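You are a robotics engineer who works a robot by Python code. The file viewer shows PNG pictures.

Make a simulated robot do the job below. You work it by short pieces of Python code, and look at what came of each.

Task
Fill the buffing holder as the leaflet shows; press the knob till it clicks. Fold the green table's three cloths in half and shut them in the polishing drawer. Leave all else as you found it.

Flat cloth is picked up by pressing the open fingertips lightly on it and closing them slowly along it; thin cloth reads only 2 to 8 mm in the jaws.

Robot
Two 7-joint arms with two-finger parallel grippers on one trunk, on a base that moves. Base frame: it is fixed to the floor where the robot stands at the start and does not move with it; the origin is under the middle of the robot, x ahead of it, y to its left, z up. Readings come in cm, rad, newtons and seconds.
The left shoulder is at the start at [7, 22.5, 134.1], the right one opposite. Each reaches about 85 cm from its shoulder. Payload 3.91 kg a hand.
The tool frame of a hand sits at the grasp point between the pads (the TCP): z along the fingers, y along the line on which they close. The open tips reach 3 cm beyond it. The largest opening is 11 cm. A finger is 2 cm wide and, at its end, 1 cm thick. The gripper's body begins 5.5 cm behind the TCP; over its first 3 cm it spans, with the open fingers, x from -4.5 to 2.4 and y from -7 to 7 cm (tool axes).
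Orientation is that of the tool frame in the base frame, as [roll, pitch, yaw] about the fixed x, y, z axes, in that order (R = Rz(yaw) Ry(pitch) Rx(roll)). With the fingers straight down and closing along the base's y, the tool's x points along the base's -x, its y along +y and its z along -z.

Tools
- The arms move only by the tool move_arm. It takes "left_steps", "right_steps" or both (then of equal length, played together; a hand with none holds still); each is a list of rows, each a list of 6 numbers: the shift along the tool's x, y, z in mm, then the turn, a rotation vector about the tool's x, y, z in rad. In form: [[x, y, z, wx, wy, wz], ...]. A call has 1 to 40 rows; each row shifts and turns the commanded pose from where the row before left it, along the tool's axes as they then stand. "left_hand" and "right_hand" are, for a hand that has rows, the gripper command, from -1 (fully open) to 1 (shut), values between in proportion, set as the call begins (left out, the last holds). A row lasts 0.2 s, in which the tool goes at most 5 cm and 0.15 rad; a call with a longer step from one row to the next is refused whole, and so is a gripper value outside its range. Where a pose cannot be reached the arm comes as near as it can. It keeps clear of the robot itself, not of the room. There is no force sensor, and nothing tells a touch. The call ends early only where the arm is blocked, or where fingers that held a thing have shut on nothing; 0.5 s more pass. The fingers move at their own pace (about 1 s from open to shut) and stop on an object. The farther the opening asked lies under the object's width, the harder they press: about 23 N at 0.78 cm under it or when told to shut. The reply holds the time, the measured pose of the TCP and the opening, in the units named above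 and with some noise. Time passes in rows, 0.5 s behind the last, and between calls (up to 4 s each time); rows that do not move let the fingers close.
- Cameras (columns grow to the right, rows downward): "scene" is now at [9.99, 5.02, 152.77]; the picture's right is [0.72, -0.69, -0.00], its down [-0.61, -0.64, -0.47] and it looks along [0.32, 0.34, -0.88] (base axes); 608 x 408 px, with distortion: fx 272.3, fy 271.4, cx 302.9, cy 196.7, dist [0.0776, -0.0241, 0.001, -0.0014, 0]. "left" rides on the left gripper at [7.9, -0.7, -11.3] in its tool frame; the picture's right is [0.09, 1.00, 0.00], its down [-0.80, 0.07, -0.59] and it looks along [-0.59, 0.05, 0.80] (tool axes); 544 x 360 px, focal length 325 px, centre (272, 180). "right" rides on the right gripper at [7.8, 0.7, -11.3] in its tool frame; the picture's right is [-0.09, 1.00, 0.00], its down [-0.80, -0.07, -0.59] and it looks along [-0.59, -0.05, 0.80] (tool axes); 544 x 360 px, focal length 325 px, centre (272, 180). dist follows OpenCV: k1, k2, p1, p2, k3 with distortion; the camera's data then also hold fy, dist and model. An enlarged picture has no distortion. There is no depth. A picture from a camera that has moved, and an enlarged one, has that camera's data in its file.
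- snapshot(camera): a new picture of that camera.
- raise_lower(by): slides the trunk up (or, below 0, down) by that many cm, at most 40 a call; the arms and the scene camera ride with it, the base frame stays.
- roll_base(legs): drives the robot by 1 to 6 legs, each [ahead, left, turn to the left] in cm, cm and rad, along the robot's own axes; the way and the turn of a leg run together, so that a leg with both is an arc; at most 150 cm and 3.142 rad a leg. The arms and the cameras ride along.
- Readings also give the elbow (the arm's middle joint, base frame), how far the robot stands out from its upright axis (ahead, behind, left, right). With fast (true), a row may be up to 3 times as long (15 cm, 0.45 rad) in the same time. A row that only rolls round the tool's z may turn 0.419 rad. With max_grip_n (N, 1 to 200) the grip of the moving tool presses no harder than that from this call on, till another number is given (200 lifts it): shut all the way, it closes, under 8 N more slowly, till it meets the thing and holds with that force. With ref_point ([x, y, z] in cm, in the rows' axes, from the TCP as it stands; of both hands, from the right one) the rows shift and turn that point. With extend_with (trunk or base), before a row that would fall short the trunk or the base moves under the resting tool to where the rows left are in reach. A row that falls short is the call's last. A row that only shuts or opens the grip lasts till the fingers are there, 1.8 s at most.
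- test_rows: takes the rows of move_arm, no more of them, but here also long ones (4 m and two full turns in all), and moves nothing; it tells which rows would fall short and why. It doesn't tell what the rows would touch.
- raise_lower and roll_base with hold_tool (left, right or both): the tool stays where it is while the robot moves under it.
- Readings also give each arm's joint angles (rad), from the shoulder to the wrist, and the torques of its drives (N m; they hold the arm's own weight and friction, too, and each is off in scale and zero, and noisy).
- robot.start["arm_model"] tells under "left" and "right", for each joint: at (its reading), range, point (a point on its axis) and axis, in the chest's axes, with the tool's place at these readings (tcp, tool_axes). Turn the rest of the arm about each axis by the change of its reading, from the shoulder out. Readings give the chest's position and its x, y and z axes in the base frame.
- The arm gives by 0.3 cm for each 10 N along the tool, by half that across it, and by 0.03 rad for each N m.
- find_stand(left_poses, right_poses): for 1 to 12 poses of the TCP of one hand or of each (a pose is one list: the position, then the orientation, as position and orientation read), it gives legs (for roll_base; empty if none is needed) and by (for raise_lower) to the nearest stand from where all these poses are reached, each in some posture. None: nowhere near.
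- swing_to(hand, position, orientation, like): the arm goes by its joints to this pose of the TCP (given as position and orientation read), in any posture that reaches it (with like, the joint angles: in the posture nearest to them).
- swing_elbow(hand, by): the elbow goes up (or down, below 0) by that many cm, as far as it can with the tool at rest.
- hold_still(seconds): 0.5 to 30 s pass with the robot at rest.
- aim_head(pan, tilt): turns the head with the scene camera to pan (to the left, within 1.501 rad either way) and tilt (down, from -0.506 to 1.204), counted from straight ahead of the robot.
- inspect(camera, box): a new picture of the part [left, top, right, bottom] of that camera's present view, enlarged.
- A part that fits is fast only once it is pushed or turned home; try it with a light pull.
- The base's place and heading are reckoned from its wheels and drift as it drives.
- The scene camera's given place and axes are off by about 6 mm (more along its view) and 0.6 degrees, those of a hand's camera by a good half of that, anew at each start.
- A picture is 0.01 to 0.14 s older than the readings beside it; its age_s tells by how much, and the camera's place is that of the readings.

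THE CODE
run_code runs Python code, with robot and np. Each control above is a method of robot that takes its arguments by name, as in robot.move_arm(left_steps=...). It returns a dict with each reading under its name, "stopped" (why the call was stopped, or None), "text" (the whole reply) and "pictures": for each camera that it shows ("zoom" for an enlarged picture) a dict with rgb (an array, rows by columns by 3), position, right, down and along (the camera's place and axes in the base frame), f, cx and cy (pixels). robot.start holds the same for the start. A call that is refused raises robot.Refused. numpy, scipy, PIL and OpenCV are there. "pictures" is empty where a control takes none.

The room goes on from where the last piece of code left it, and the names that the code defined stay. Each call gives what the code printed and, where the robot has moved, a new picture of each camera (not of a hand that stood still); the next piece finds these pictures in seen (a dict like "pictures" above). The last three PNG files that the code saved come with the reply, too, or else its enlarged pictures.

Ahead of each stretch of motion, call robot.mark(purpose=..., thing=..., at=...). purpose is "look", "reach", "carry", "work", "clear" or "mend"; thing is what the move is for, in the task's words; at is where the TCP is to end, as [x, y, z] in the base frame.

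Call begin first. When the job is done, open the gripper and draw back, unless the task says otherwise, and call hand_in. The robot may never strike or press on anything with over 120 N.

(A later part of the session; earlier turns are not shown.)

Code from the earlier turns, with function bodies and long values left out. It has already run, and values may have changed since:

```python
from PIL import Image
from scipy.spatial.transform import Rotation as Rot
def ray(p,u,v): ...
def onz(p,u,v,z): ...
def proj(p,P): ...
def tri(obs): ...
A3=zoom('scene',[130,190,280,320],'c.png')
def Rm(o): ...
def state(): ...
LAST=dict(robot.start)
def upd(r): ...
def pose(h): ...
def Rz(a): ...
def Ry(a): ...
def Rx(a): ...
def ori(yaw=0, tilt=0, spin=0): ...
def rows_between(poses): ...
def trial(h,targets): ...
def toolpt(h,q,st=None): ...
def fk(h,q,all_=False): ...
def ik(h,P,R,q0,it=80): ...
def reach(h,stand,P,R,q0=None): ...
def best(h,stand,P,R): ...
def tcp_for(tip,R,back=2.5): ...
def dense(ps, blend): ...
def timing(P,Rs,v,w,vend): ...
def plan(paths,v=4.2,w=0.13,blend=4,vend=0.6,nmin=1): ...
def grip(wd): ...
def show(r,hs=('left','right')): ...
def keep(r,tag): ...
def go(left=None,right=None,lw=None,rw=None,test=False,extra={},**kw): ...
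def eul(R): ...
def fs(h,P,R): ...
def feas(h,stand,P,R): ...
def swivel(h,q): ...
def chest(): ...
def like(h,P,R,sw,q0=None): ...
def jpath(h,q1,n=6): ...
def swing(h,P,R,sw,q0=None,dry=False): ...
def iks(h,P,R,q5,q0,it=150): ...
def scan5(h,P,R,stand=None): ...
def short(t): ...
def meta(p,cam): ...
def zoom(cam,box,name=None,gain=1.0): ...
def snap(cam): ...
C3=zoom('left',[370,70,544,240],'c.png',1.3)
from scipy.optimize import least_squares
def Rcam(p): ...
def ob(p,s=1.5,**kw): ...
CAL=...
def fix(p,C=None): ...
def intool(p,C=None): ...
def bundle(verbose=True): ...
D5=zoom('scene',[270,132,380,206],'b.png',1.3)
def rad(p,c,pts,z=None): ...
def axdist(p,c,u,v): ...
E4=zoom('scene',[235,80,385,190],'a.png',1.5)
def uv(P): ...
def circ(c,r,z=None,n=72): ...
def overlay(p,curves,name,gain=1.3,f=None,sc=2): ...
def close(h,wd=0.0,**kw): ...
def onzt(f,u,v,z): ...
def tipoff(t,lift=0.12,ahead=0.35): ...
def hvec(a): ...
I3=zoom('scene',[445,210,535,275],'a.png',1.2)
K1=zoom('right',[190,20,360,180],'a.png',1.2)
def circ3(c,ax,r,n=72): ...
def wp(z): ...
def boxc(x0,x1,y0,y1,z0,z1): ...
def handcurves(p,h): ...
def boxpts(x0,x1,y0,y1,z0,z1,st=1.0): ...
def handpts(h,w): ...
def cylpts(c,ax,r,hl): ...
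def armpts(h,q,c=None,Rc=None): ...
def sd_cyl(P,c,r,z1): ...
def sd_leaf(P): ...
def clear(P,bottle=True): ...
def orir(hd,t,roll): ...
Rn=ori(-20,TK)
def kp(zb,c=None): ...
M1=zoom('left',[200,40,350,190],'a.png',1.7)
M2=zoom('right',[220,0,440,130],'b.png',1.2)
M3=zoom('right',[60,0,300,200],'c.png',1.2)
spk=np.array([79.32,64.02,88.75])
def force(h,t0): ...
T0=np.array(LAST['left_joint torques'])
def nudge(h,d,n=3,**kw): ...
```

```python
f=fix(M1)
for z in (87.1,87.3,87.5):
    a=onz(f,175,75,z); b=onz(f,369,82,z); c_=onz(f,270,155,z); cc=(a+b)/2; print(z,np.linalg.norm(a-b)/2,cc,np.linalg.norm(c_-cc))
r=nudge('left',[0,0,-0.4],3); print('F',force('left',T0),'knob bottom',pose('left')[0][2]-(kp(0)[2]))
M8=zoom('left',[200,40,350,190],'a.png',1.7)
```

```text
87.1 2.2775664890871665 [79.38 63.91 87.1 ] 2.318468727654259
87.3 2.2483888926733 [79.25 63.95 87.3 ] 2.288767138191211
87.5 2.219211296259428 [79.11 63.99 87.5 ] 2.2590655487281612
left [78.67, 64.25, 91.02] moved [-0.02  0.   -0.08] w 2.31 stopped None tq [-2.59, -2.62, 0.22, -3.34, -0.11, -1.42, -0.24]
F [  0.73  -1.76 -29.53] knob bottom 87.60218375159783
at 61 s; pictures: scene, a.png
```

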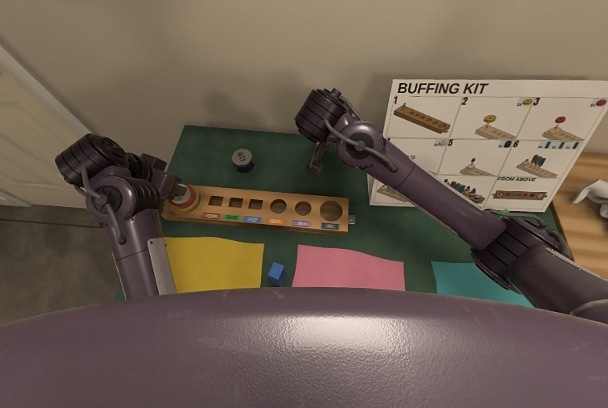

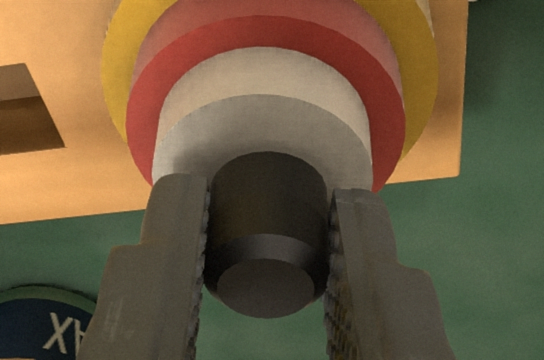

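```python
r=nudge('left',[0,0,1.3],3); print('F',force('left',T0))
M9=zoom('left',[200,40,350,190],None)
r=nudge('left',[0,0,0.7],5,max_grip_n=4); print('F',force('left',T0))
M10=zoom('left',[200,40,350,190],None)
Image.fromarray(np.clip(np.hstack([M9['rgb'],M10['rgb']])*1.7,0,255).astype(np.uint8)).save('a.png')
```

```text
left [78.71, 64.26, 91.02] moved [0.04 0.01 0.  ] w 2.28 stopped None tq [6.44, 0.3, -1.11, 8.41, -0.42, -0.69, -0.11]
F [-3.93 -1.22  1.59]
left [78.71, 64.26, 91.53] moved [0.   0.   0.51] w 2.34 stopped None tq [9.33, 1.03, -0.45, 10.52, -0.37, -0.05, -0.13]
F [-1.5   1.02  6.83]
at 63 s; pictures: scene, left, a.png
```

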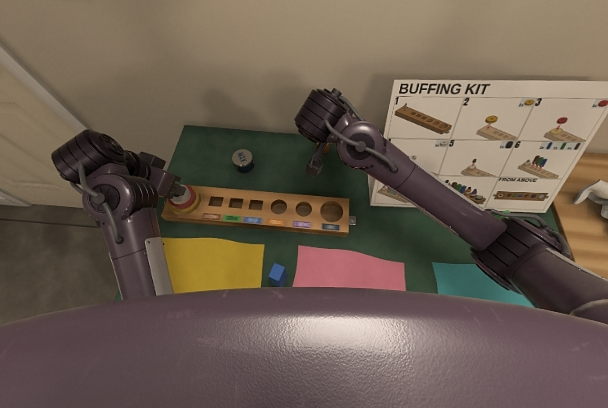

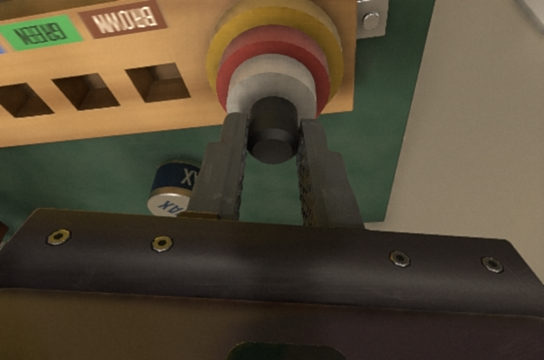

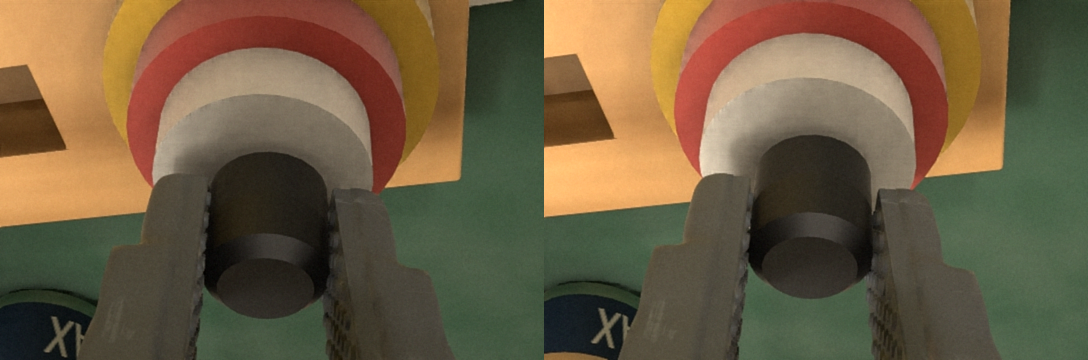

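```python
ob(M2,2.5,brNR=(80,217),brNL=(162,214),brFL=(178,268),brFR=(105,272),brass=(456,260),plate=(86,92)); ob(D5,plate=(500,166)); ob(E4,plate=(492,305))
ob(K1,2,sptop=(271,125),hFL=(170,99),hNL=(445,30)); ob(M1,sptop=(275,121))
bundle(); PT=CAL['pts']
for n in ('brFL','brFR','brNR','brNL','plate','brass','sptop'): print(n,PT[n])
def rect(names):
    FL,FR,NR,NL=[PT[n] for n in names]; c=(FL+FR+NR+NL)/4; d=FL+FR-NL-NR; e=FL+NL-FR-NR
    return c,np.degrees(np.arctan2(d[1],d[0])),np.degrees(np.arctan2(e[1],e[0]))-90,np.linalg.norm(d)/2,np.linalg.norm(e)/2
print(rect(['brFL','brFR','brNR','brNL']))
def barcurves(c,yaw,a=2.9,b=2.3,z0=80.03,z1=89.03):
    return [q@Rz(np.radians(yaw)).T+[c[0],c[1],0] for q in boxc(-a/2,a/2,-b/2,b/2,z0,z1)]
bc,y1,y2,_,_=rect(['brFL','brFR','brNR','brNL'])
overlay(M3,[np.linspace(PT['lfBL'],PT['lfTL'],20)]+barcurves(bc,(y1+y2)/2),'a.png',1.4)
```

```text
scene [ 0.03 -0.09  0.39] [ 0.5  -0.33  0.11] sd [0.13 0.11 0.06] [0.08 0.09 0.04]
left [0.02 0.2  0.55] [ 0.2   0.16 -0.23] sd [0.04 0.06 0.07] [0.13 0.12 0.08]
right [ 0.03  0.06 -0.18] [ 0.14 -0.17  0.11] sd [0.07 0.07 0.08] [0.22 0.22 0.12]
fin [0.94 2.8 ] planes {'cloth': (80.1, 0.1), 'htop': (83.17, 0.07)} stands {1: [0.0, 0.0, 0.0], 0: [-0.1123, 0.2525, 0.0027]} rms 0.47
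  off right 1 ('sptop', 271, 125) [-2.36 -0.62]
brFL [97.49 21.29 88.92]
brFR [96.76 19.11 88.95]
brNR [94.04 20.01 88.77]
brNL [94.84 22.18 88.77]
plate [98.18 16.58 80.3 ]
brass [97.9  29.17 90.22]
sptop [79.25 64.02 88.87]
(array([95.78, 20.65, 88.85]), np.float64(-18.453423456742016), np.float64(-19.397838321199373), np.float64(2.833036619045419), np.float64(2.3035845756006905))
at 63 s; pictures: a.png
```

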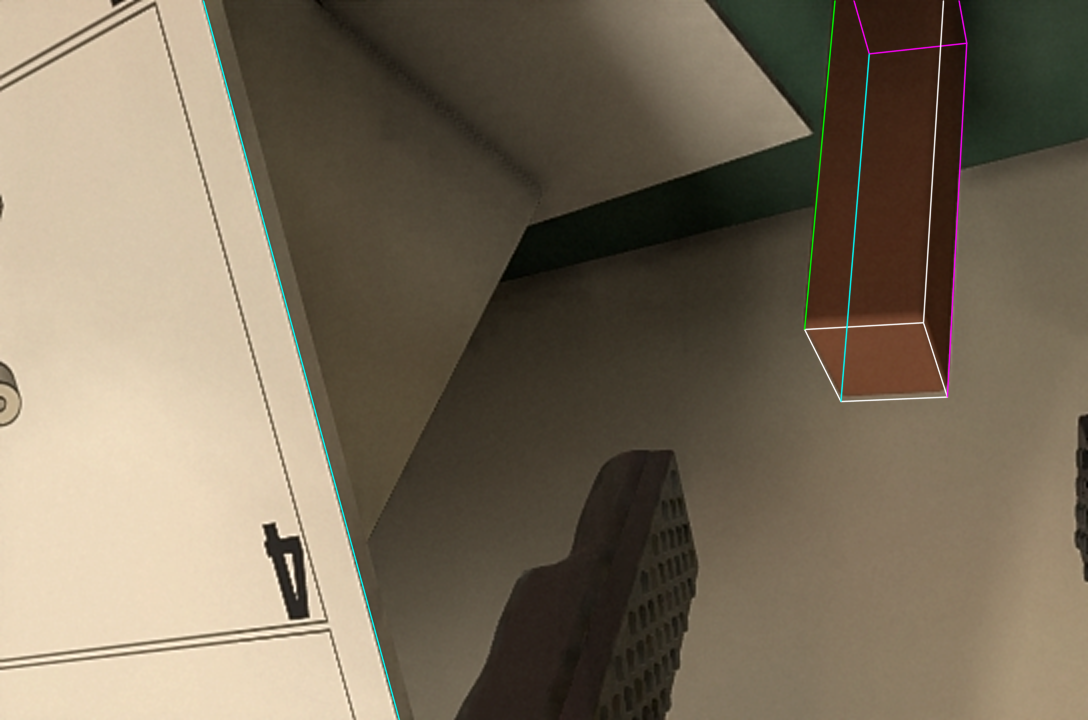

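```python
TB=40
Rb_=orir(-25,TB,-5.5); Pb=np.array([bc[0],bc[1],86.9])-Rb_[:,2]*1.2
print({k:round(float(v),1) for k,v in clear(handpts('right',4.6)@Rb_.T+Pb).items()})
pl,_=pose('left')
lp=[(pl+[0,0,3.5],Rn),([78,74,96],ori(0,24))]
rp=[(Pb-Rb_[:,2]*5,Rb_),(Pb,Rb_)]
pss=go(left=lp,right=rp,test=True,v=2.5,vend=0.35,blend=2)
print(min(min(clear(handpts('right',5.0)@R.T+p).values()) for p,R in pss['right']))
robot.mark(purpose='clear',thing='knob',at=[78,74,96])
r=close('left',4.6,max_grip_n=200)
robot.mark(purpose='reach',thing='brown bar',at=list(map(float,Pb)))
r=go(left=lp,right=rp,rw=4.4,v=2.5,vend=0.35,blend=2)
N1=zoom('scene',[300,110,420,200],'a.png',1.4); N2=zoom('scene',[145,165,225,225],'b.png',1.4)
```

```text
{'wall': 3.0, 'leaf': 1.8, 'bottle': 2.6}
rows 7 every row is in reach
1.7597569167093572
left [78.71, 64.21, 91.71] [-3.142, 0.312, 2.786] w 4.65 q [-0.094, -0.143, 0.264, 2.159, 0.347, -1.789, -0.974] el [42.49, 53.4, 96.3]
t 63.8 stopped None chest [36.67, 34.73, 126.14]
left [77.95, 74.09, 95.97] [-3.133, 0.417, -3.136] w 4.65 q [0.017, -0.103, 0.504, 2.189, 0.471, -1.815, -0.955] el [45.6, 55.0, 96.2]
right [95.13, 21.03, 87.88] [-3.016, 0.695, 2.786] w 4.39 q [0.574, 0.419, -0.963, 1.566, 0.002, -1.475, 1.269] el [59.4, 1.4, 103.1]
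t 65.6 stopped None chest [36.69, 34.75, 126.07]
 err left [-0.05  0.09 -0.03] [-0.0079, 0.0019, 0.0021]
 err right [ 0.01 -0.02  0.06] [-0.0007, -0.0005, 0.0001]
at 66 s; pictures: scene, right, left, a.png, b.png
```

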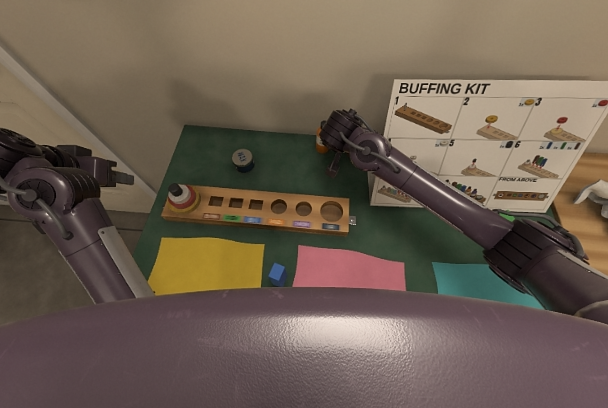

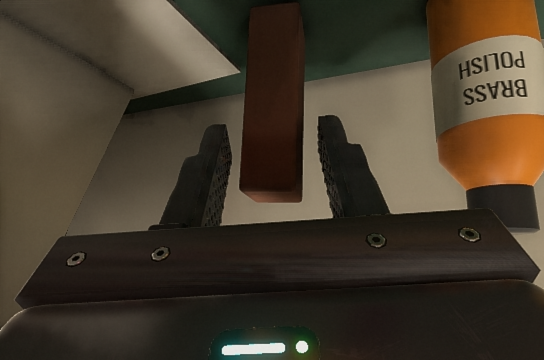

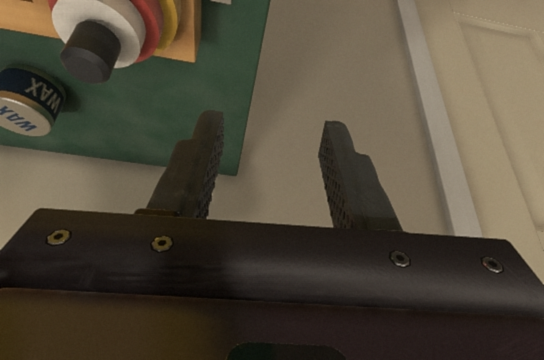

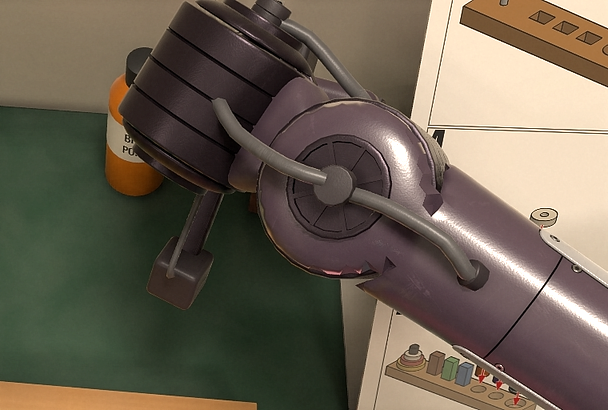

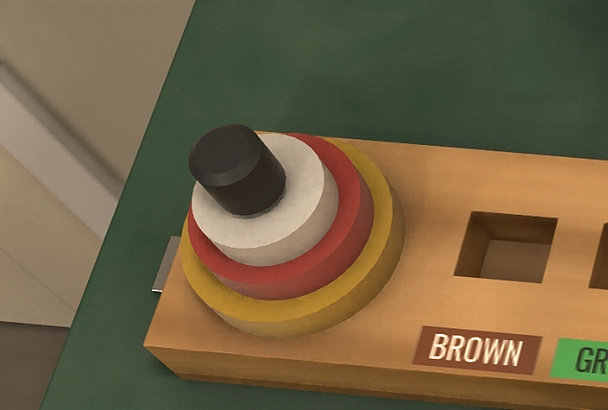

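```python
r=close('right')
N3=zoom('right',[130,0,430,215],'a.png',1.8)
```

```text
right [95.1, 20.97, 87.88] [-3.019, 0.7, 2.784] w 2.38 q [0.578, 0.424, -0.972, 1.569, 0.007, -1.47, 1.274] el [59.4, 1.2, 103.2]
t 66.8 stopped None chest [36.68, 34.73, 126.08]
at 67 s; pictures: scene, right, a.png
```

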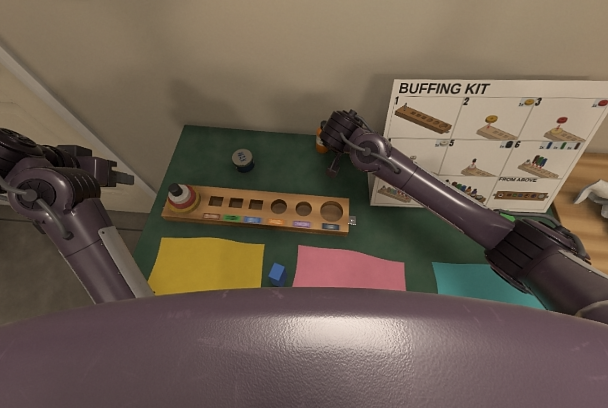

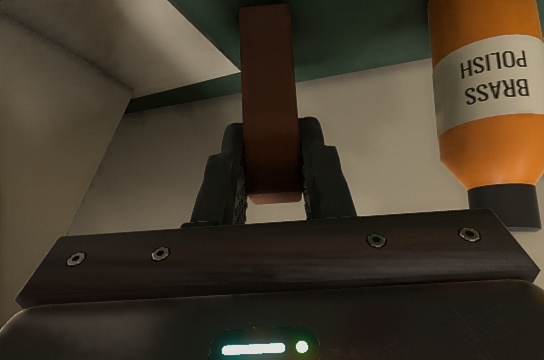

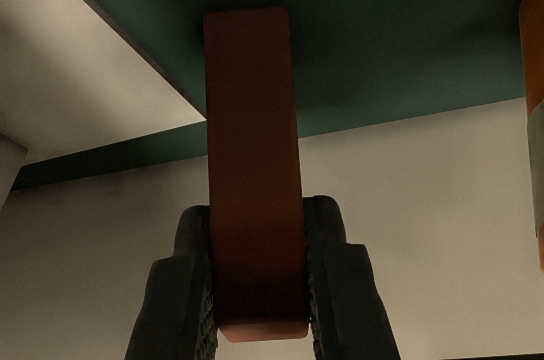

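```python
SL={i:rect([f's{i}FL',f's{i}FR',f's{i}NR',f's{i}NL']) for i in (1,2,3)}
for i in SL: print(SL[i])
d=PT['hFL']+PT['hNL']-PT['hFR']-PT['hNR']; HY=np.degrees(np.arctan2(d[1],d[0])); print('holder',HY)
def bar_in(t,depth=6.85,z=1.2):
    dn=np.array([np.sin(np.radians(t)),0,np.cos(np.radians(t))]); return np.array([0,0,z])+depth*dn,dn
bb,bdn=bar_in(TB); Rp=ori(HY,TB)
def barpose(i,zb,bb,R): return np.array([SL[i][0][0],SL[i][0][1],zb])-R@bb
H1_=barpose(1,84.6,bb,Rp); print(H1_)
for mid in (([84,32,96],ori(10,30)),([84,34,96],ori(20,22)),([82,36,96],ori(30,30))):
    rp=[(Pb-Rb_[:,2]*7,Rb_),mid,(H1_+[0,-4,1.5],ori(HY-12,TB)),(H1_,Rp)]
    go(right=rp,test=True,blend=3); go(right=rp+[(H1_-[0,0,3.9],Rp)],test=True,blend=3)
scan5('right',H1_,Rp)
```

```text
(array([79.11, 56.51, 83.16]), np.float64(-5.059275973574816), np.float64(-5.678284279530544), np.float64(2.6190137617494424), np.float64(3.2339995356973508))
(array([78.59, 51.58, 83.16]), np.float64(-6.773528389724014), np.float64(-5.632857429084609), np.float64(2.6332849623194776), np.float64(3.155791375748586))
(array([78.1 , 46.59, 83.16]), np.float64(-6.09570379823452), np.float64(-5.956033925394166), np.float64(2.64687111414269), np.float64(3.202338094705042))
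holder 84.3095419967405
[79.04 55.74 92.37]
rows 19 every row is in reach
rows 20 every row is in reach
rows 19 right hand would fall short: row 11, 13, 14, 15, 16, 17, 18, 19 (row 11: the arm would meet the robot's body; short by 1.1 cm and 0.052 rad; another posture of the arm reaches the last pose; with extend_with the robot looks for a place from which the rows are in reach)
rows 20 right hand would fall short: row 11, 13, 14, 15, 16, 17, 18 (row 11: the arm would meet the robot's body; short by 2.0 cm and 0.105 rad; another posture of the arm reaches the last pose; with extend_with the robot looks for a place from which the rows are in reach)
rows 19 right hand would fall short: row 12, 13, 14, 15, 16, 17, 18, 19 (row 12: the arm would meet the robot's body; short by 0.8 cm and 0.035 rad; another posture of the arm reaches the last pose; with extend_with the robot looks for a place from which the rows are in reach)
rows 20 right hand would fall short: row 12, 13, 14, 15, 16, 17, 18 (row 12: the arm would meet the robot's body; short by 1.3 cm and 0.07 rad; another posture of the arm reaches the last pose; with extend_with the robot looks for a place from which the rows are in reach)
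   [ 0.11 -0.38 -0.26  1.47 -0.9  -1.39 -0.27] 11.09 elbow(chest) [ 11.77 -10.98 -27.23]
   [ 0.02 -0.38 -0.28  1.54 -0.6  -1.45 -0.6 ] 14.32 elbow(chest) [  9.3  -10.94 -27.56]
   [-0.03 -0.38 -0.33  1.58 -0.3  -1.48 -0.88] 15.63 elbow(chest) [  7.94 -10.86 -27.61]
   [-0.05 -0.38 -0.38  1.59  0.   -1.49 -1.15] 16.64 elbow(chest) [  7.3  -10.77 -27.6 ]
   [-0.05 -0.38 -0.42  1.59  0.3  -1.49 -1.4 ] 17.84 elbow(chest) [  7.31 -10.7  -27.57]
   [-0.02 -0.38 -0.45  1.58  0.6  -1.5  -1.66] 19.39 elbow(chest) [  7.91 -10.65 -27.53]
   [ 0.02 -0.38 -0.46  1.55  0.9  -1.5  -1.92] 21.29 elbow(chest) [  9.09 -10.63 -27.44]
at 67 s; pictures: scene
```

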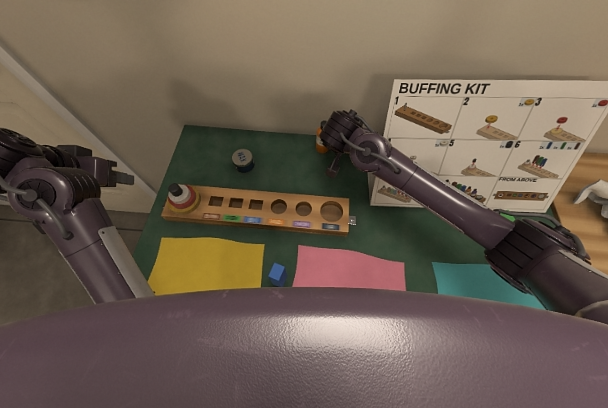

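```python
rp=[(Pb-Rb_[:,2]*7,Rb_),([84,32,96],ori(10,30)),(H1_+[0,-4,1.5],ori(HY-12,TB)),(H1_,Rp)]
robot.mark(purpose='carry',thing='brown bar',at=list(map(float,H1_-[0,0,3.9])))
r=go(right=rp,blend=3)
O1=zoom('right',[150,0,400,215],'a.png',1.5); O2=zoom('scene',[165,140,275,225],'b.png',1.4)
```

```text
right [79.09, 55.88, 92.28] [3.133, 0.689, -1.677] w 2.38 q [0.513, -0.168, -0.681, 1.367, -1.21, -0.873, 0.565] el [59.0, 18.3, 101.4]
t 71.8 stopped None chest [36.67, 34.87, 126.16]
 err right [ 0.05  0.14 -0.09] [-0.0084, 0.0075, -0.0014]
at 72 s; pictures: scene, right, a.png, b.png
```

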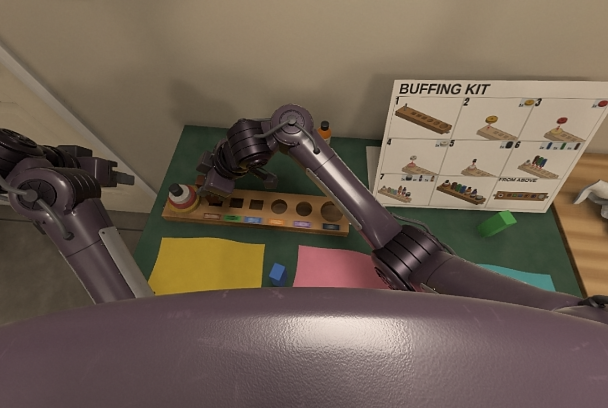

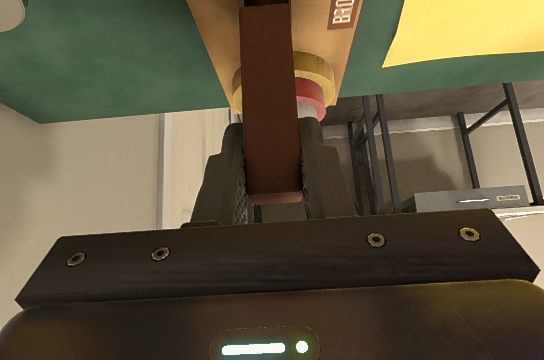

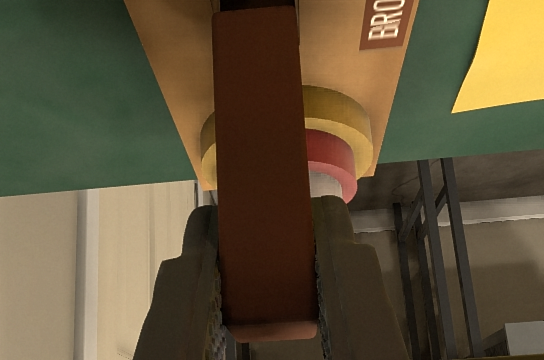

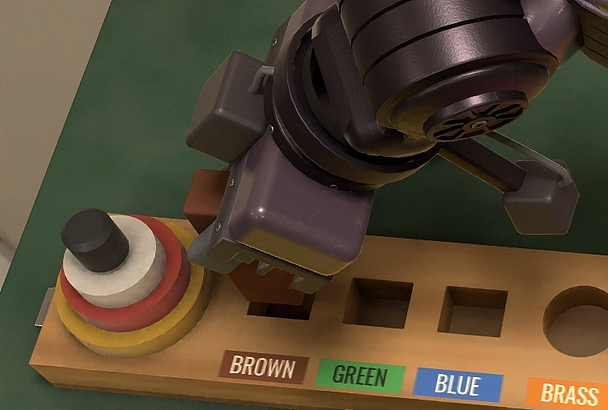

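```python
def barmodel(x,t):
    # x: shift (3) and turn (3) in the tool frame; bar axes: a (wide side, toward the camera), b (tool y), dn
    bb_,dn=bar_in(t); a=np.cross([0,1,0],dn); M=Rot.from_rotvec(x[3:6]).as_matrix()@np.array([a,[0,1,0],dn]).T
    top=np.array([0,0,1.2])-2.05*dn+x[:3]
    return top,M
BA_,BB_,BH_=2.95,2.38,8.95
def barpt(top,M,sa,sb,sz): return top+M@np.array([sa*BA_/2,sb*BB_/2,sz*BH_])
def fitbar(h,t,hobs,sobs):
    def res(x):
        top,M=barmodel(x,t); r=[]
        for p,k,u,v in hobs: r+=list((proj(intool(p),barpt(top,M,*k))-[u,v])/2.0)
        for p,k,u,v in sobs:
            P,R=p['tool'][h]; r+=list((proj(fix(p),P+R@barpt(top,M,*k))-[u,v])/3.0)
        return np.r_[r,x[:3]/[0.25,0.06,0.25],x[3:]/[0.015,0.03,0.015]]
    s=least_squares(res,np.zeros(6)); print('x',s.x[:3],np.degrees(s.x[3:]),'res',s.fun[:-6]); return barmodel(s.x,t)
top,M=fitbar('right',TB,[(O1,(1,-1,1),212,12),(O1,(1,1,1),297,6),(O1,(1,-1,0),225,325),(O1,(1,1,0),317,320),(O1,(-1,-1,0),235,343),(O1,(-1,1,0),315,338)],
   [(O2,(-1,1,1),250,301),(O2,(1,1,1),305,307),(O2,(-1,-1,0),195,169),(O2,(-1,1,0),183,217)])
def barcs(top,M): return [q@M.T+top for q in boxc(-BA_/2,BA_/2,-BB_/2,BB_/2,0,BH_)]
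P,R=pose('right'); foot=P+R@barpt(top,M,0,0,1); print('foot',foot,'slot',SL[1][0],'axis',R@M[:,2],'yaw',np.degrees(np.arctan2(*(-R@M[:,0])[1::-1])))
slot=lambda i:np.array([PT[f's{i}{k}'] for k in('FL','FR','NR','NL','FL')])
overlay(O1,barcs(top,M)[:2]+[(slot(1)-P)@R,(np.array([PT['hNL'],PT['hFL']])-P)@R],'a.png',1.6,f=intool(O1))
overlay(O2,[c@R.T+P for c in barcs(top,M)[:2]]+[slot(1),slot(2)],'b.png',1.6)
```

```text
x [-0.01 -0.01 -0.02] [-0.03  0.25  0.52] res [-0.62 -1.05 -0.38 -2.05 -2.15  0.26  1.58 -0.38  0.35  0.73  1.11  0.74
 -2.63  0.41 -2.14  0.05 -0.7  -0.47 -1.7  -1.63]
foot [79.06 56.55 84.48] slot [79.11 56.51 83.16] axis [-0.01 -0.01 -1.  ] yaw 83.8545227601655
at 72 s; pictures: a.png, b.png
```

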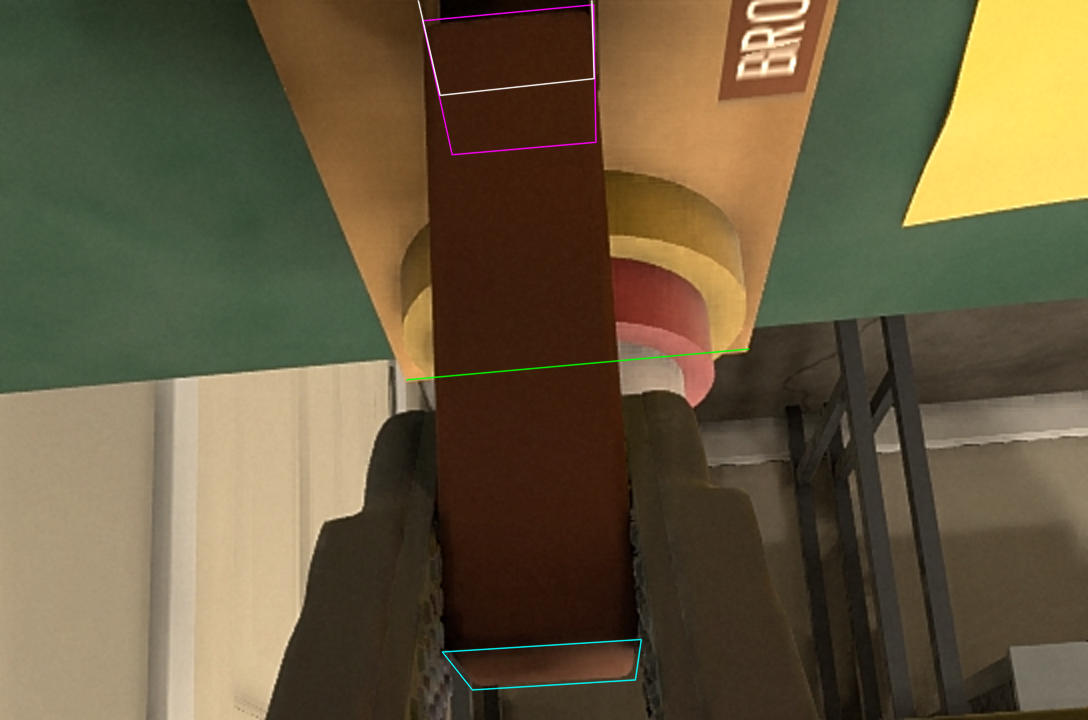

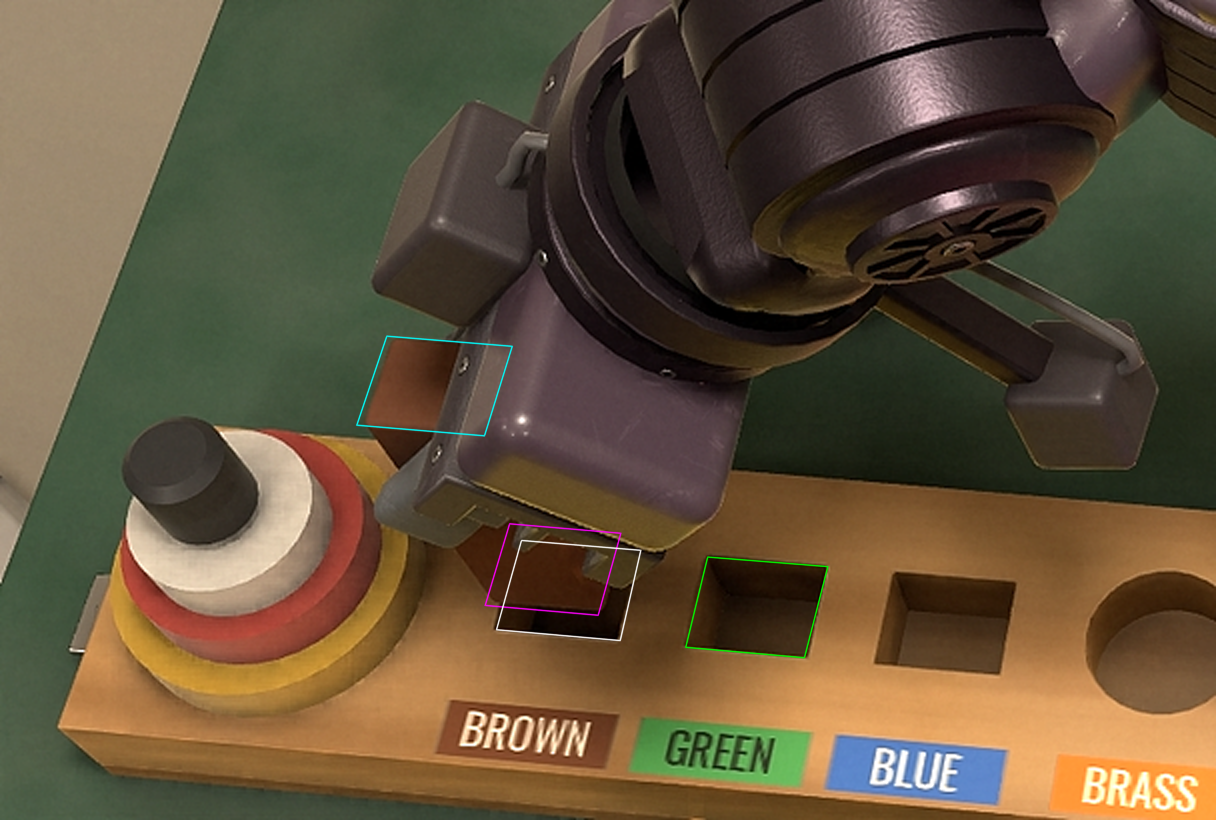

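```python
def barplace(i,zb,top,M,hd,off=(0,0)):
    Wb=np.array([-hvec(hd),np.cross([0,0,-1],-hvec(hd)),[0,0,-1]]).T
    R=Wb@M.T
    return np.array([SL[i][0][0]+off[0],SL[i][0][1]+off[1],zb])-R@barpt(top,M,0,0,1),R
top0,M0=barmodel(np.zeros(6),TB)
T0=np.array(LAST['right_joint torques'])
r=go(right=[barplace(1,83.6,top0,M0,HY,(0,0.05)),barplace(1,80.85,top0,M0,HY,(0,0.05))],v=0.8,vend=0.25,blend=0.2)
print('F',force('right',T0))
O3=zoom('right',[150,0,400,215],'a.png',1.5)
```

```text
right [79.11, 55.86, 88.68] [-3.14, 0.7, -1.67] w 2.38 q [0.48, -0.126, -0.733, 1.326, -1.068, -0.81, 0.438] el [58.2, 17.2, 100.6]
t 73.1 stopped None chest [36.65, 34.86, 126.16]
 err right [0.07 0.07 0.01] [0.0017, -0.0014, -0.0009]
F [-0.61 -0.99 -1.56]
at 73 s; pictures: scene, right, a.png
```

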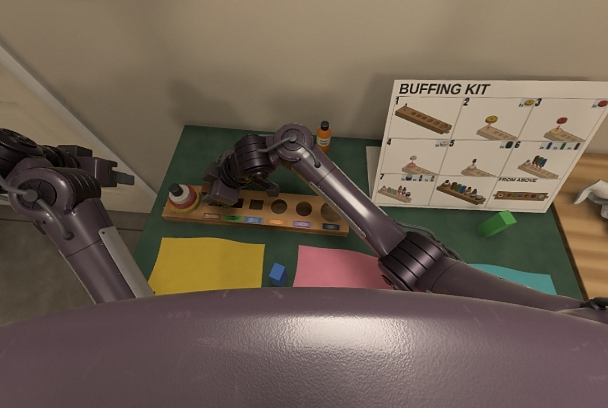

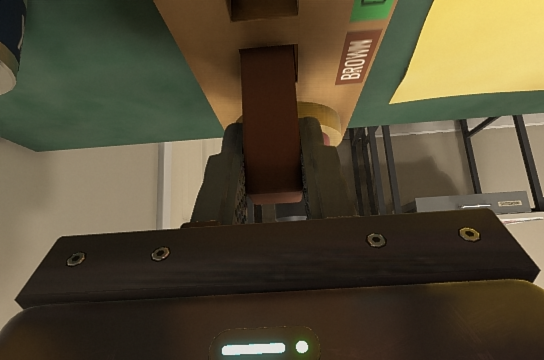

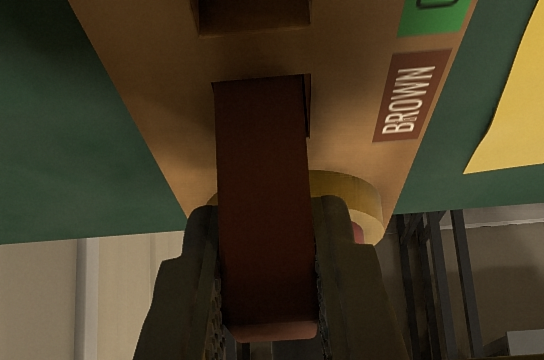

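```python
for n in ('h4','h5','h6','wax','brass'): print(n,PT[n])
gc,gy1,gy2,ga,gb=rect(['grFL','grFR','grNR','grNL']); print(gc,gy1,gy2,ga,gb)
f=fix(I3); g=[onz(f,u,v,89.0) for u,v in ((226,97),(279,83),(320,153),(264,167))]; print(g,np.mean(g,0))
f=fix(C3); g=[onz(f,u,v,89.0) for u,v in ((474,210),(531,201),(503,250),(449,257))]; print(g,np.mean(g,0))
print('purple',onz(fix(A3),205,148,90.2))
cases=[('gr30','right',[72.1,-8.7,87],13,30),('gr40','right',[72.1,-8.7,87],13,40),('s2/30','right',[78.6,51.6,87.8],84,30),('s2/40','right',[78.6,51.6,87.8],84,40),('s2/40h','right',[78.6,51.6,92],84,40),
('bl0','left',[60.2,39.9,87],-21,0),('bl0h','left',[60.2,39.9,94],-21,0),('bl15','left',[60.2,39.9,87],-21,15),('bl15h','left',[60.2,39.9,94],-21,15),('s3/0','left',[78.1,46.6,92],-96,0),('s3/15','left',[78.1,46.6,92],-96,15),
('pu0','left',[49.7,43.5,86],-30,0),('pu0h','left',[49.7,43.5,93],-30,0),('pu15','left',[49.7,43.5,86],-60,15),('h5','left',[77,34.6,87],-96,0),('h5/15','left',[77,34.6,87],-80,15),
('bra','right',[97.9,29.2,86],10,30),('h4','right',[77.6,40.8,87],84,30),('wax','left',[91.9,51,83.5],-10,20),('h6','left',[76.3,27.7,84],-50,20)]
bx,by,bth=LAST['robot x, y, heading']
for zc in (134,139,144):
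    print(zc,' '.join(n+':'+feas(h,(bx,by,np.degrees(bth),zc),tcp_for(P,ori(y,t),1.2),ori(y,t)) for n,h,P,y,t in cases))
```

```text
h4 [77.5  40.93 83.17]
h5 [76.84 34.74 83.17]
h6 [76.14 27.83 83.17]
wax [91.68 51.09 84.29]
brass [97.9  29.17 90.22]
[72.08 -8.66 88.94] 4.309961202901099 15.725969603680014 3.175151697640084 2.558639020857777
[array([73.19, -7.19, 89.  ]), array([73.75, -9.41, 89.  ]), array([ 70.88, -10.1 ,  89.  ]), array([70.33, -7.8 , 89.  ])] [72.04 -8.62 89.  ]
[array([58.45, 39.42, 89.  ]), array([59.34, 41.5 , 89.  ]), array([62.01, 40.49, 89.  ]), array([60.99, 38.38, 89.  ])] [60.2  39.95 89.  ]
purple [49.99 43.21 90.2 ]
134 gr30:Y gr40:Y s2/30:Y s2/40:Y s2/40h:Y bl0:Y bl0h:p bl15:Y bl15h:p s3/0:- s3/15:- pu0:Y pu0h:- pu15:p h5:- h5/15:- bra:Y h4:Y wax:- h6:p
139 gr30:Y gr40:Y s2/30:Y s2/40:Y s2/40h:Y bl0:Y bl0h:p bl15:p bl15h:p s3/0:- s3/15:- pu0:Y pu0h:Y pu15:p h5:p h5/15:- bra:Y h4:Y wax:- h6:p
144 gr30:Y gr40:Y s2/30:Y s2/40:Y s2/40h:Y bl0:Y bl0h:Y bl15:p bl15h:Y s3/0:- s3/15:- pu0:p pu0h:Y pu15:p h5:p h5/15:- bra:Y h4:Y wax:- h6:p
at 73 s; pictures: scene
```

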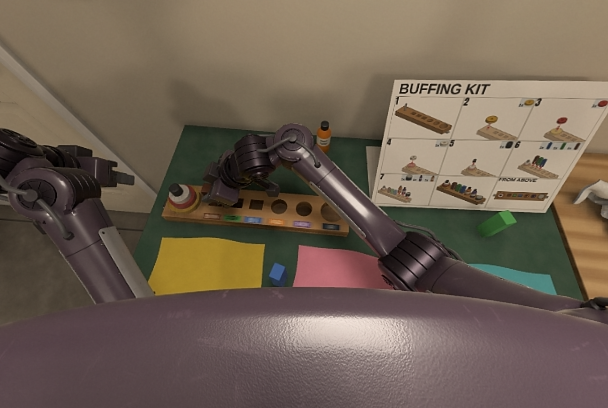

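```python
robot.mark(purpose='clear',thing='brown bar',at=[79.1,55.9,102.7])
r=close('right',4.4)
r=upd(robot.raise_lower(by=14)); show(r)
TG=32; gcen=np.array([72.05,-8.63,86.95]); Rg=ori(13.5,TG); Pg=gcen-1.2*Rg[:,2]
bcen=np.array([60.2,39.95,86.95]); Rl=ori(-21.5,0); Pl=bcen-1.2*Rl[:,2]
rp=[([78,30,101],ori(55,32)),([72,2,99],ori(20,30)),(Pg-8*Rg[:,2],Rg)]
lp=[([70,56,103],ori(-5,10)),(Pl+[-1,0.4,7.5],Rl)]
go(left=lp,right=rp,test=True); go(left=lp+[(Pl,Rl)],right=rp+[(Pg,Rg)],test=True);
```

```text
right [79.11, 55.84, 88.68] [-3.142, 0.7, -1.672] w 4.36 q [0.478, -0.126, -0.733, 1.326, -1.068, -0.81, 0.44] el [58.2, 17.2, 100.6]
t 74.1 stopped None chest [36.66, 34.86, 126.16]
left [78.0, 74.16, 109.83] [-3.133, 0.415, -3.138] w 4.65 q [0.016, -0.105, 0.503, 2.187, 0.469, -1.812, -0.955] el [45.6, 55.0, 110.2]
right [79.14, 55.83, 102.57] [-3.142, 0.698, -1.672] w 4.36 q [0.475, -0.127, -0.728, 1.328, -1.07, -0.815, 0.435] el [58.1, 17.2, 114.5]
t 76.4 stopped None chest [36.72, 34.87, 140.08]
rows 19 left hand would fall short: row 6, 7, 8, 9 (row 6: the arm would meet the robot's body; short by 2.2 cm and 0.035 rad; another posture of the arm reaches the last pose; with extend_with the robot looks for a place from which the rows are in reach)
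rows 20 left hand would fall short: row 5, 6, 7, 8, 9 (row 5: the arm would meet the robot's body; short by 0.6 cm and 0.0 rad; another posture of the arm reaches the last pose; with extend_with the robot looks for a place from which the rows are in reach)
at 76 s; pictures: scene, right, left
```

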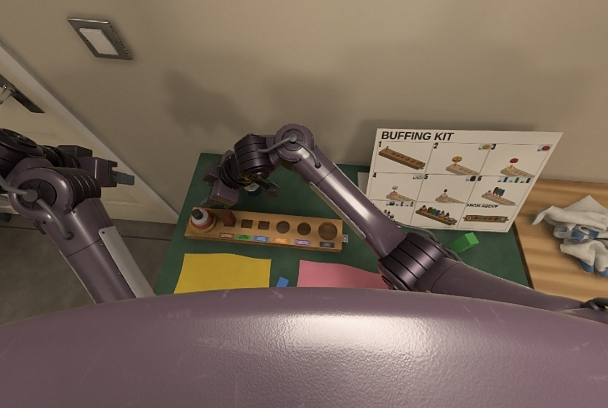

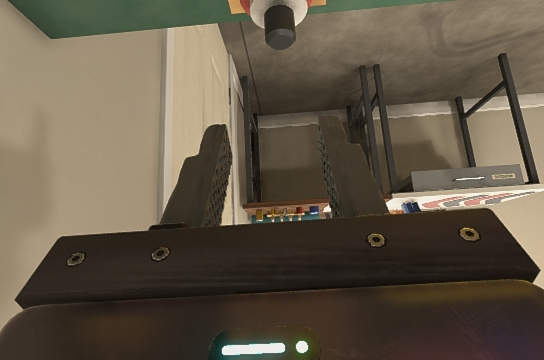

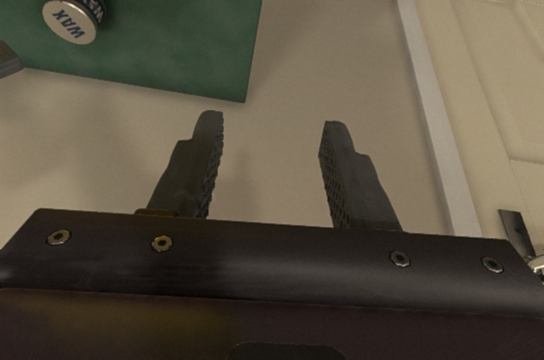

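```python
zoom('right',[400,150,544,210],'a.png',1.3)
lp=[([72,60,97],ori(0,14)),([66,47,94.5],ori(-15,8)),(Pl+[-0.8,0.3,6.5],Rl)]
go(left=lp,right=rp,test=True); go(left=lp+[(Pl,Rl)],right=rp+[(Pg,Rg)],test=True);
print(like('left',Pl,Rl,0))
```

```text
rows 19 every row is in reach
rows 20 every row is in reach
(array([-0.34,  0.33, -0.74,  1.95,  0.  , -1.48,  0.43]), np.float64(0.003528838499965618))
at 76 s; pictures: scene, a.png
```

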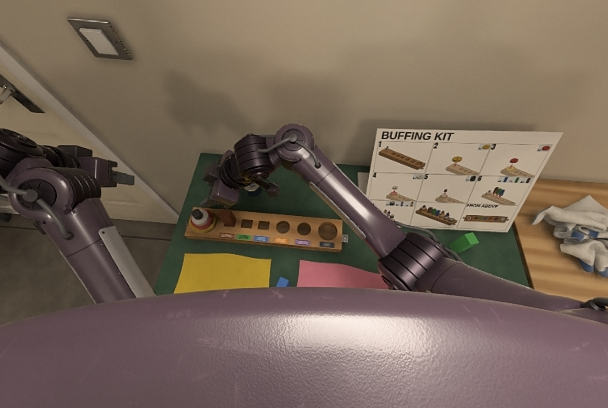

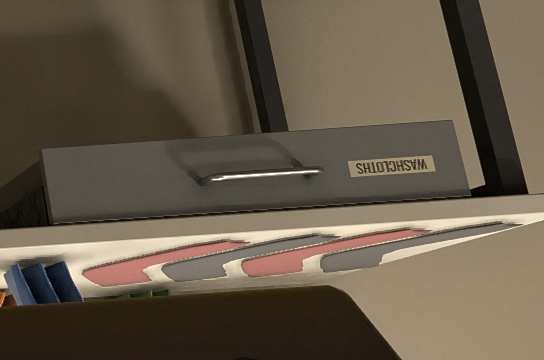

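```python
robot.mark(purpose='reach',thing='green bar and blue bar',at=list(map(float,Pg)))
r=go(left=lp,right=rp)
Q1=zoom('left',[190,20,360,190],'a.png',1.5); Q2=zoom('right',[170,0,380,190],'b.png',1.2)
overlay(Q1,barcurves(bcen,-21.5,2.95,2.38,80.05,89.0)[:2],'a.png',1.5); overlay(Q2,barcurves(gcen,13.5,2.95,2.38,80.05,89.0)[:2],'b.png',1.2)
```

```text
left [59.46, 40.19, 94.53] [3.133, 0.005, 2.766] w 4.65 q [-0.213, 0.449, -0.99, 2.136, 0.555, -1.66, 0.129] el [38.6, 68.7, 112.7]
right [67.42, -9.76, 94.45] [3.138, 0.562, -2.906] w 4.36 q [-0.787, 0.545, 0.628, 1.888, -0.922, -0.332, 0.625] el [26.5, -4.3, 121.2]
t 81.3 stopped None chest [36.41, 34.5, 140.06]
 err left [ 0.06 -0.06 -0.12] [0.0062, -0.0078, -0.0003]
 err right [ 0.11  0.01 -0.3 ] [0.0038, -0.0027, 0.0019]
at 81 s; pictures: scene, right, left, a.png, b.png
```

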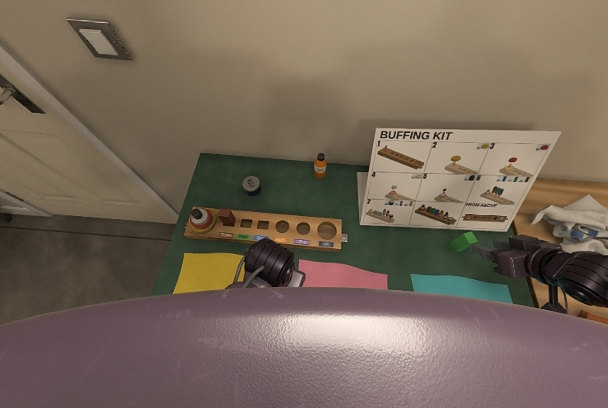

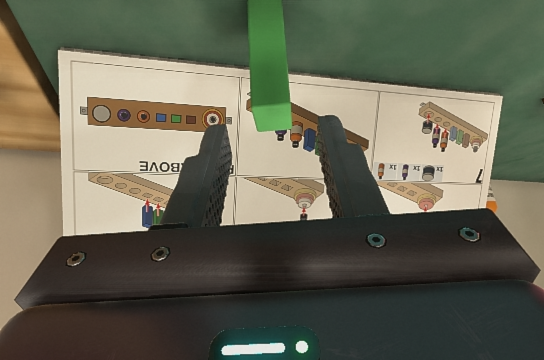

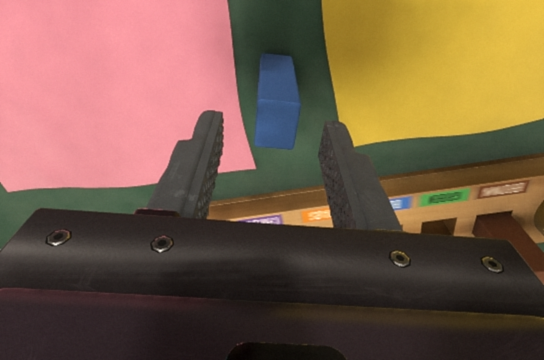

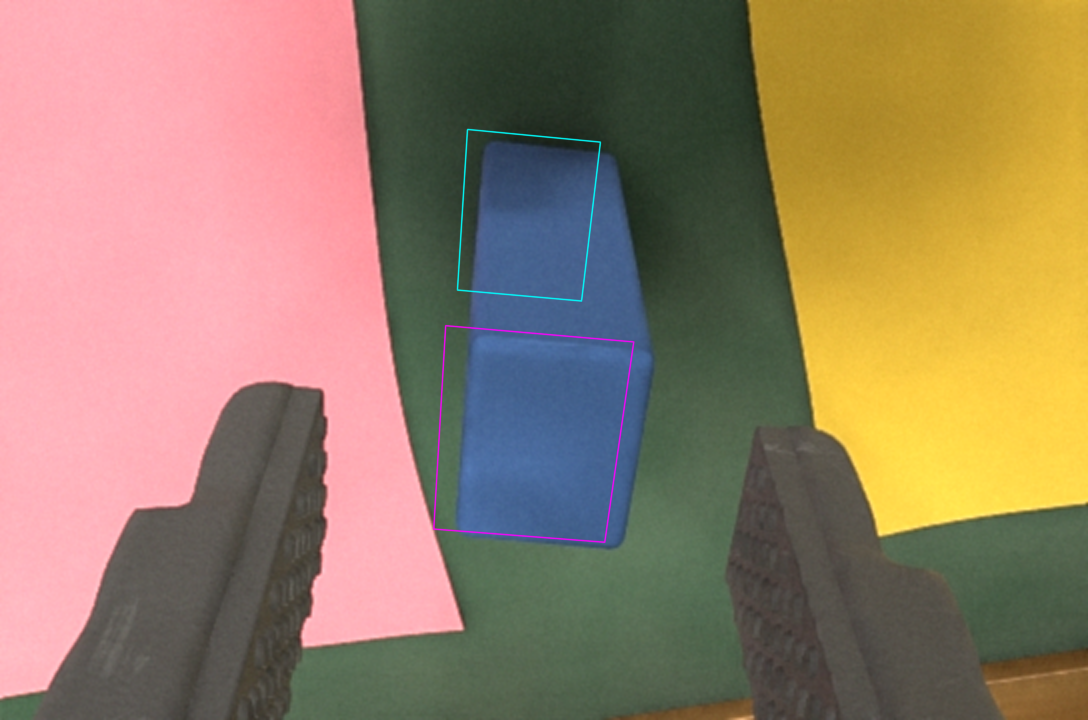

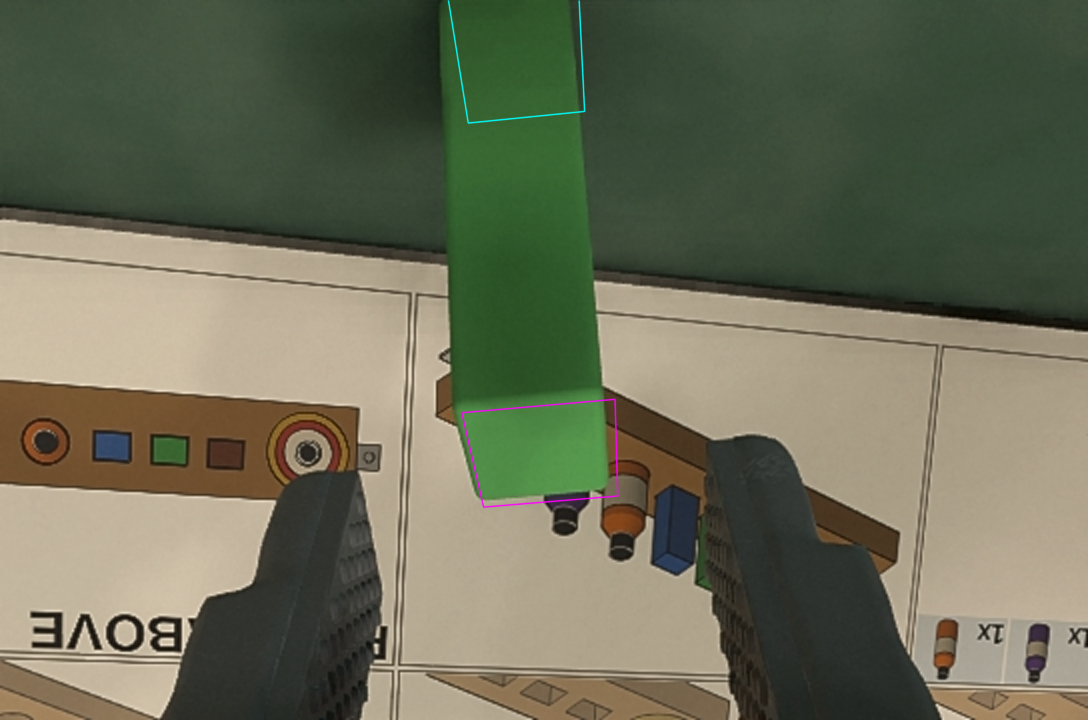

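```python
def quad(p,pts,z,sc=2):
    f=fix(p); g=np.array([onz(f,u/sc,v/sc,z) for u,v in pts]); d=g[2]+g[3]-g[0]-g[1]; e=g[1]+g[2]-g[0]-g[3]
    return g.mean(0),np.degrees(np.arctan2(d[1],d[0])),np.degrees(np.arctan2(e[1],e[0]))-90,np.linalg.norm(d)/2,np.linalg.norm(e)/2
qb=quad(Q1,[(470,333),(654,351),(624,549),(457,536)],88.95); qg=quad(Q2,[(453,398),(605,386),(608,490),(479,499)],88.95); print(qb,qg)
f=fix(Q1); print(onz(f,232,315,80.1)-PT['pinkFL'],onz(f,440,268.5,80.1)-PT['yFR'],(onz(f,242.5,70.5,80.05)+onz(f,307.5,77,80.05))/2+1.475*hvec(-21.5))
bcen[:2]=qb[0][:2]; gcen[:2]=qg[0][:2]+0.05*hvec(13.5)[:2]
Rl=ori((qb[1]+qb[2])/2,0); Rg=ori((qg[1]+qg[2])/2,TG); Pl=bcen-1.2*Rl[:,2]; Pg=gcen-1.2*Rg[:,2]
r=go(left=[(Pl+[0,0,3.5],Rl),(Pl,Rl)],right=[(Pg-4*Rg[:,2],Rg),(Pg,Rg)],v=2.5,vend=0.35,blend=1.5)
r=upd(robot.move_arm(left_steps=[[0]*6],right_steps=[[0]*6],left_hand=1,right_hand=1)); show(r)
Q3=zoom('left',[170,30,380,225],'a.png',1.5); Q4=zoom('right',[150,0,400,215],'b.png',1.3)
```

```text
(array([60.43, 40.2 , 88.95]), np.float64(-21.234461793180266), np.float64(-21.89146164795241), np.float64(2.9623617674567493), np.float64(2.347362616814336)) (array([71.86, -8.78, 88.95]), np.float64(13.648075838373158), np.float64(12.299543899022112), np.float64(3.097248711411189), np.float64(2.3011340399701727))
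[ 0.07 -0.01  0.  ] [ 0.1   1.12 -0.01] [60.5  40.18 80.05]
left [60.38, 40.21, 88.09] [-3.14, -0.005, 2.768] w 4.65 q [-0.328, 0.298, -0.826, 1.929, 0.52, -1.48, -0.024] el [35.3, 64.6, 112.1]
right [71.28, -8.94, 87.96] [3.136, 0.562, -2.915] w 4.36 q [-0.585, 0.552, 0.408, 1.656, -0.777, -0.356, 0.497] el [30.8, -4.2, 118.1]
t 82.6 stopped None chest [36.44, 34.48, 140.06]
 err left [-0.05  0.01 -0.06] [0.0003, 0.0052, 0.0028]
 err right [-0.01 -0.03 -0.01] [0.0054, -0.0023, 0.0031]
left [60.43, 40.24, 88.12] [-3.142, -0.009, 2.768] w 2.38 q [-0.325, 0.3, -0.827, 1.929, 0.52, -1.487, -0.023] el [35.4, 64.6, 112.1]
right [71.35, -8.9, 87.97] [3.142, 0.559, -2.911] w 2.38 q [-0.585, 0.552, 0.405, 1.66, -0.771, -0.367, 0.496] el [30.8, -4.2, 118.1]
t 83.8 stopped None chest [36.44, 34.49, 140.06]
at 84 s; pictures: scene, right, left, a.png, b.png
```

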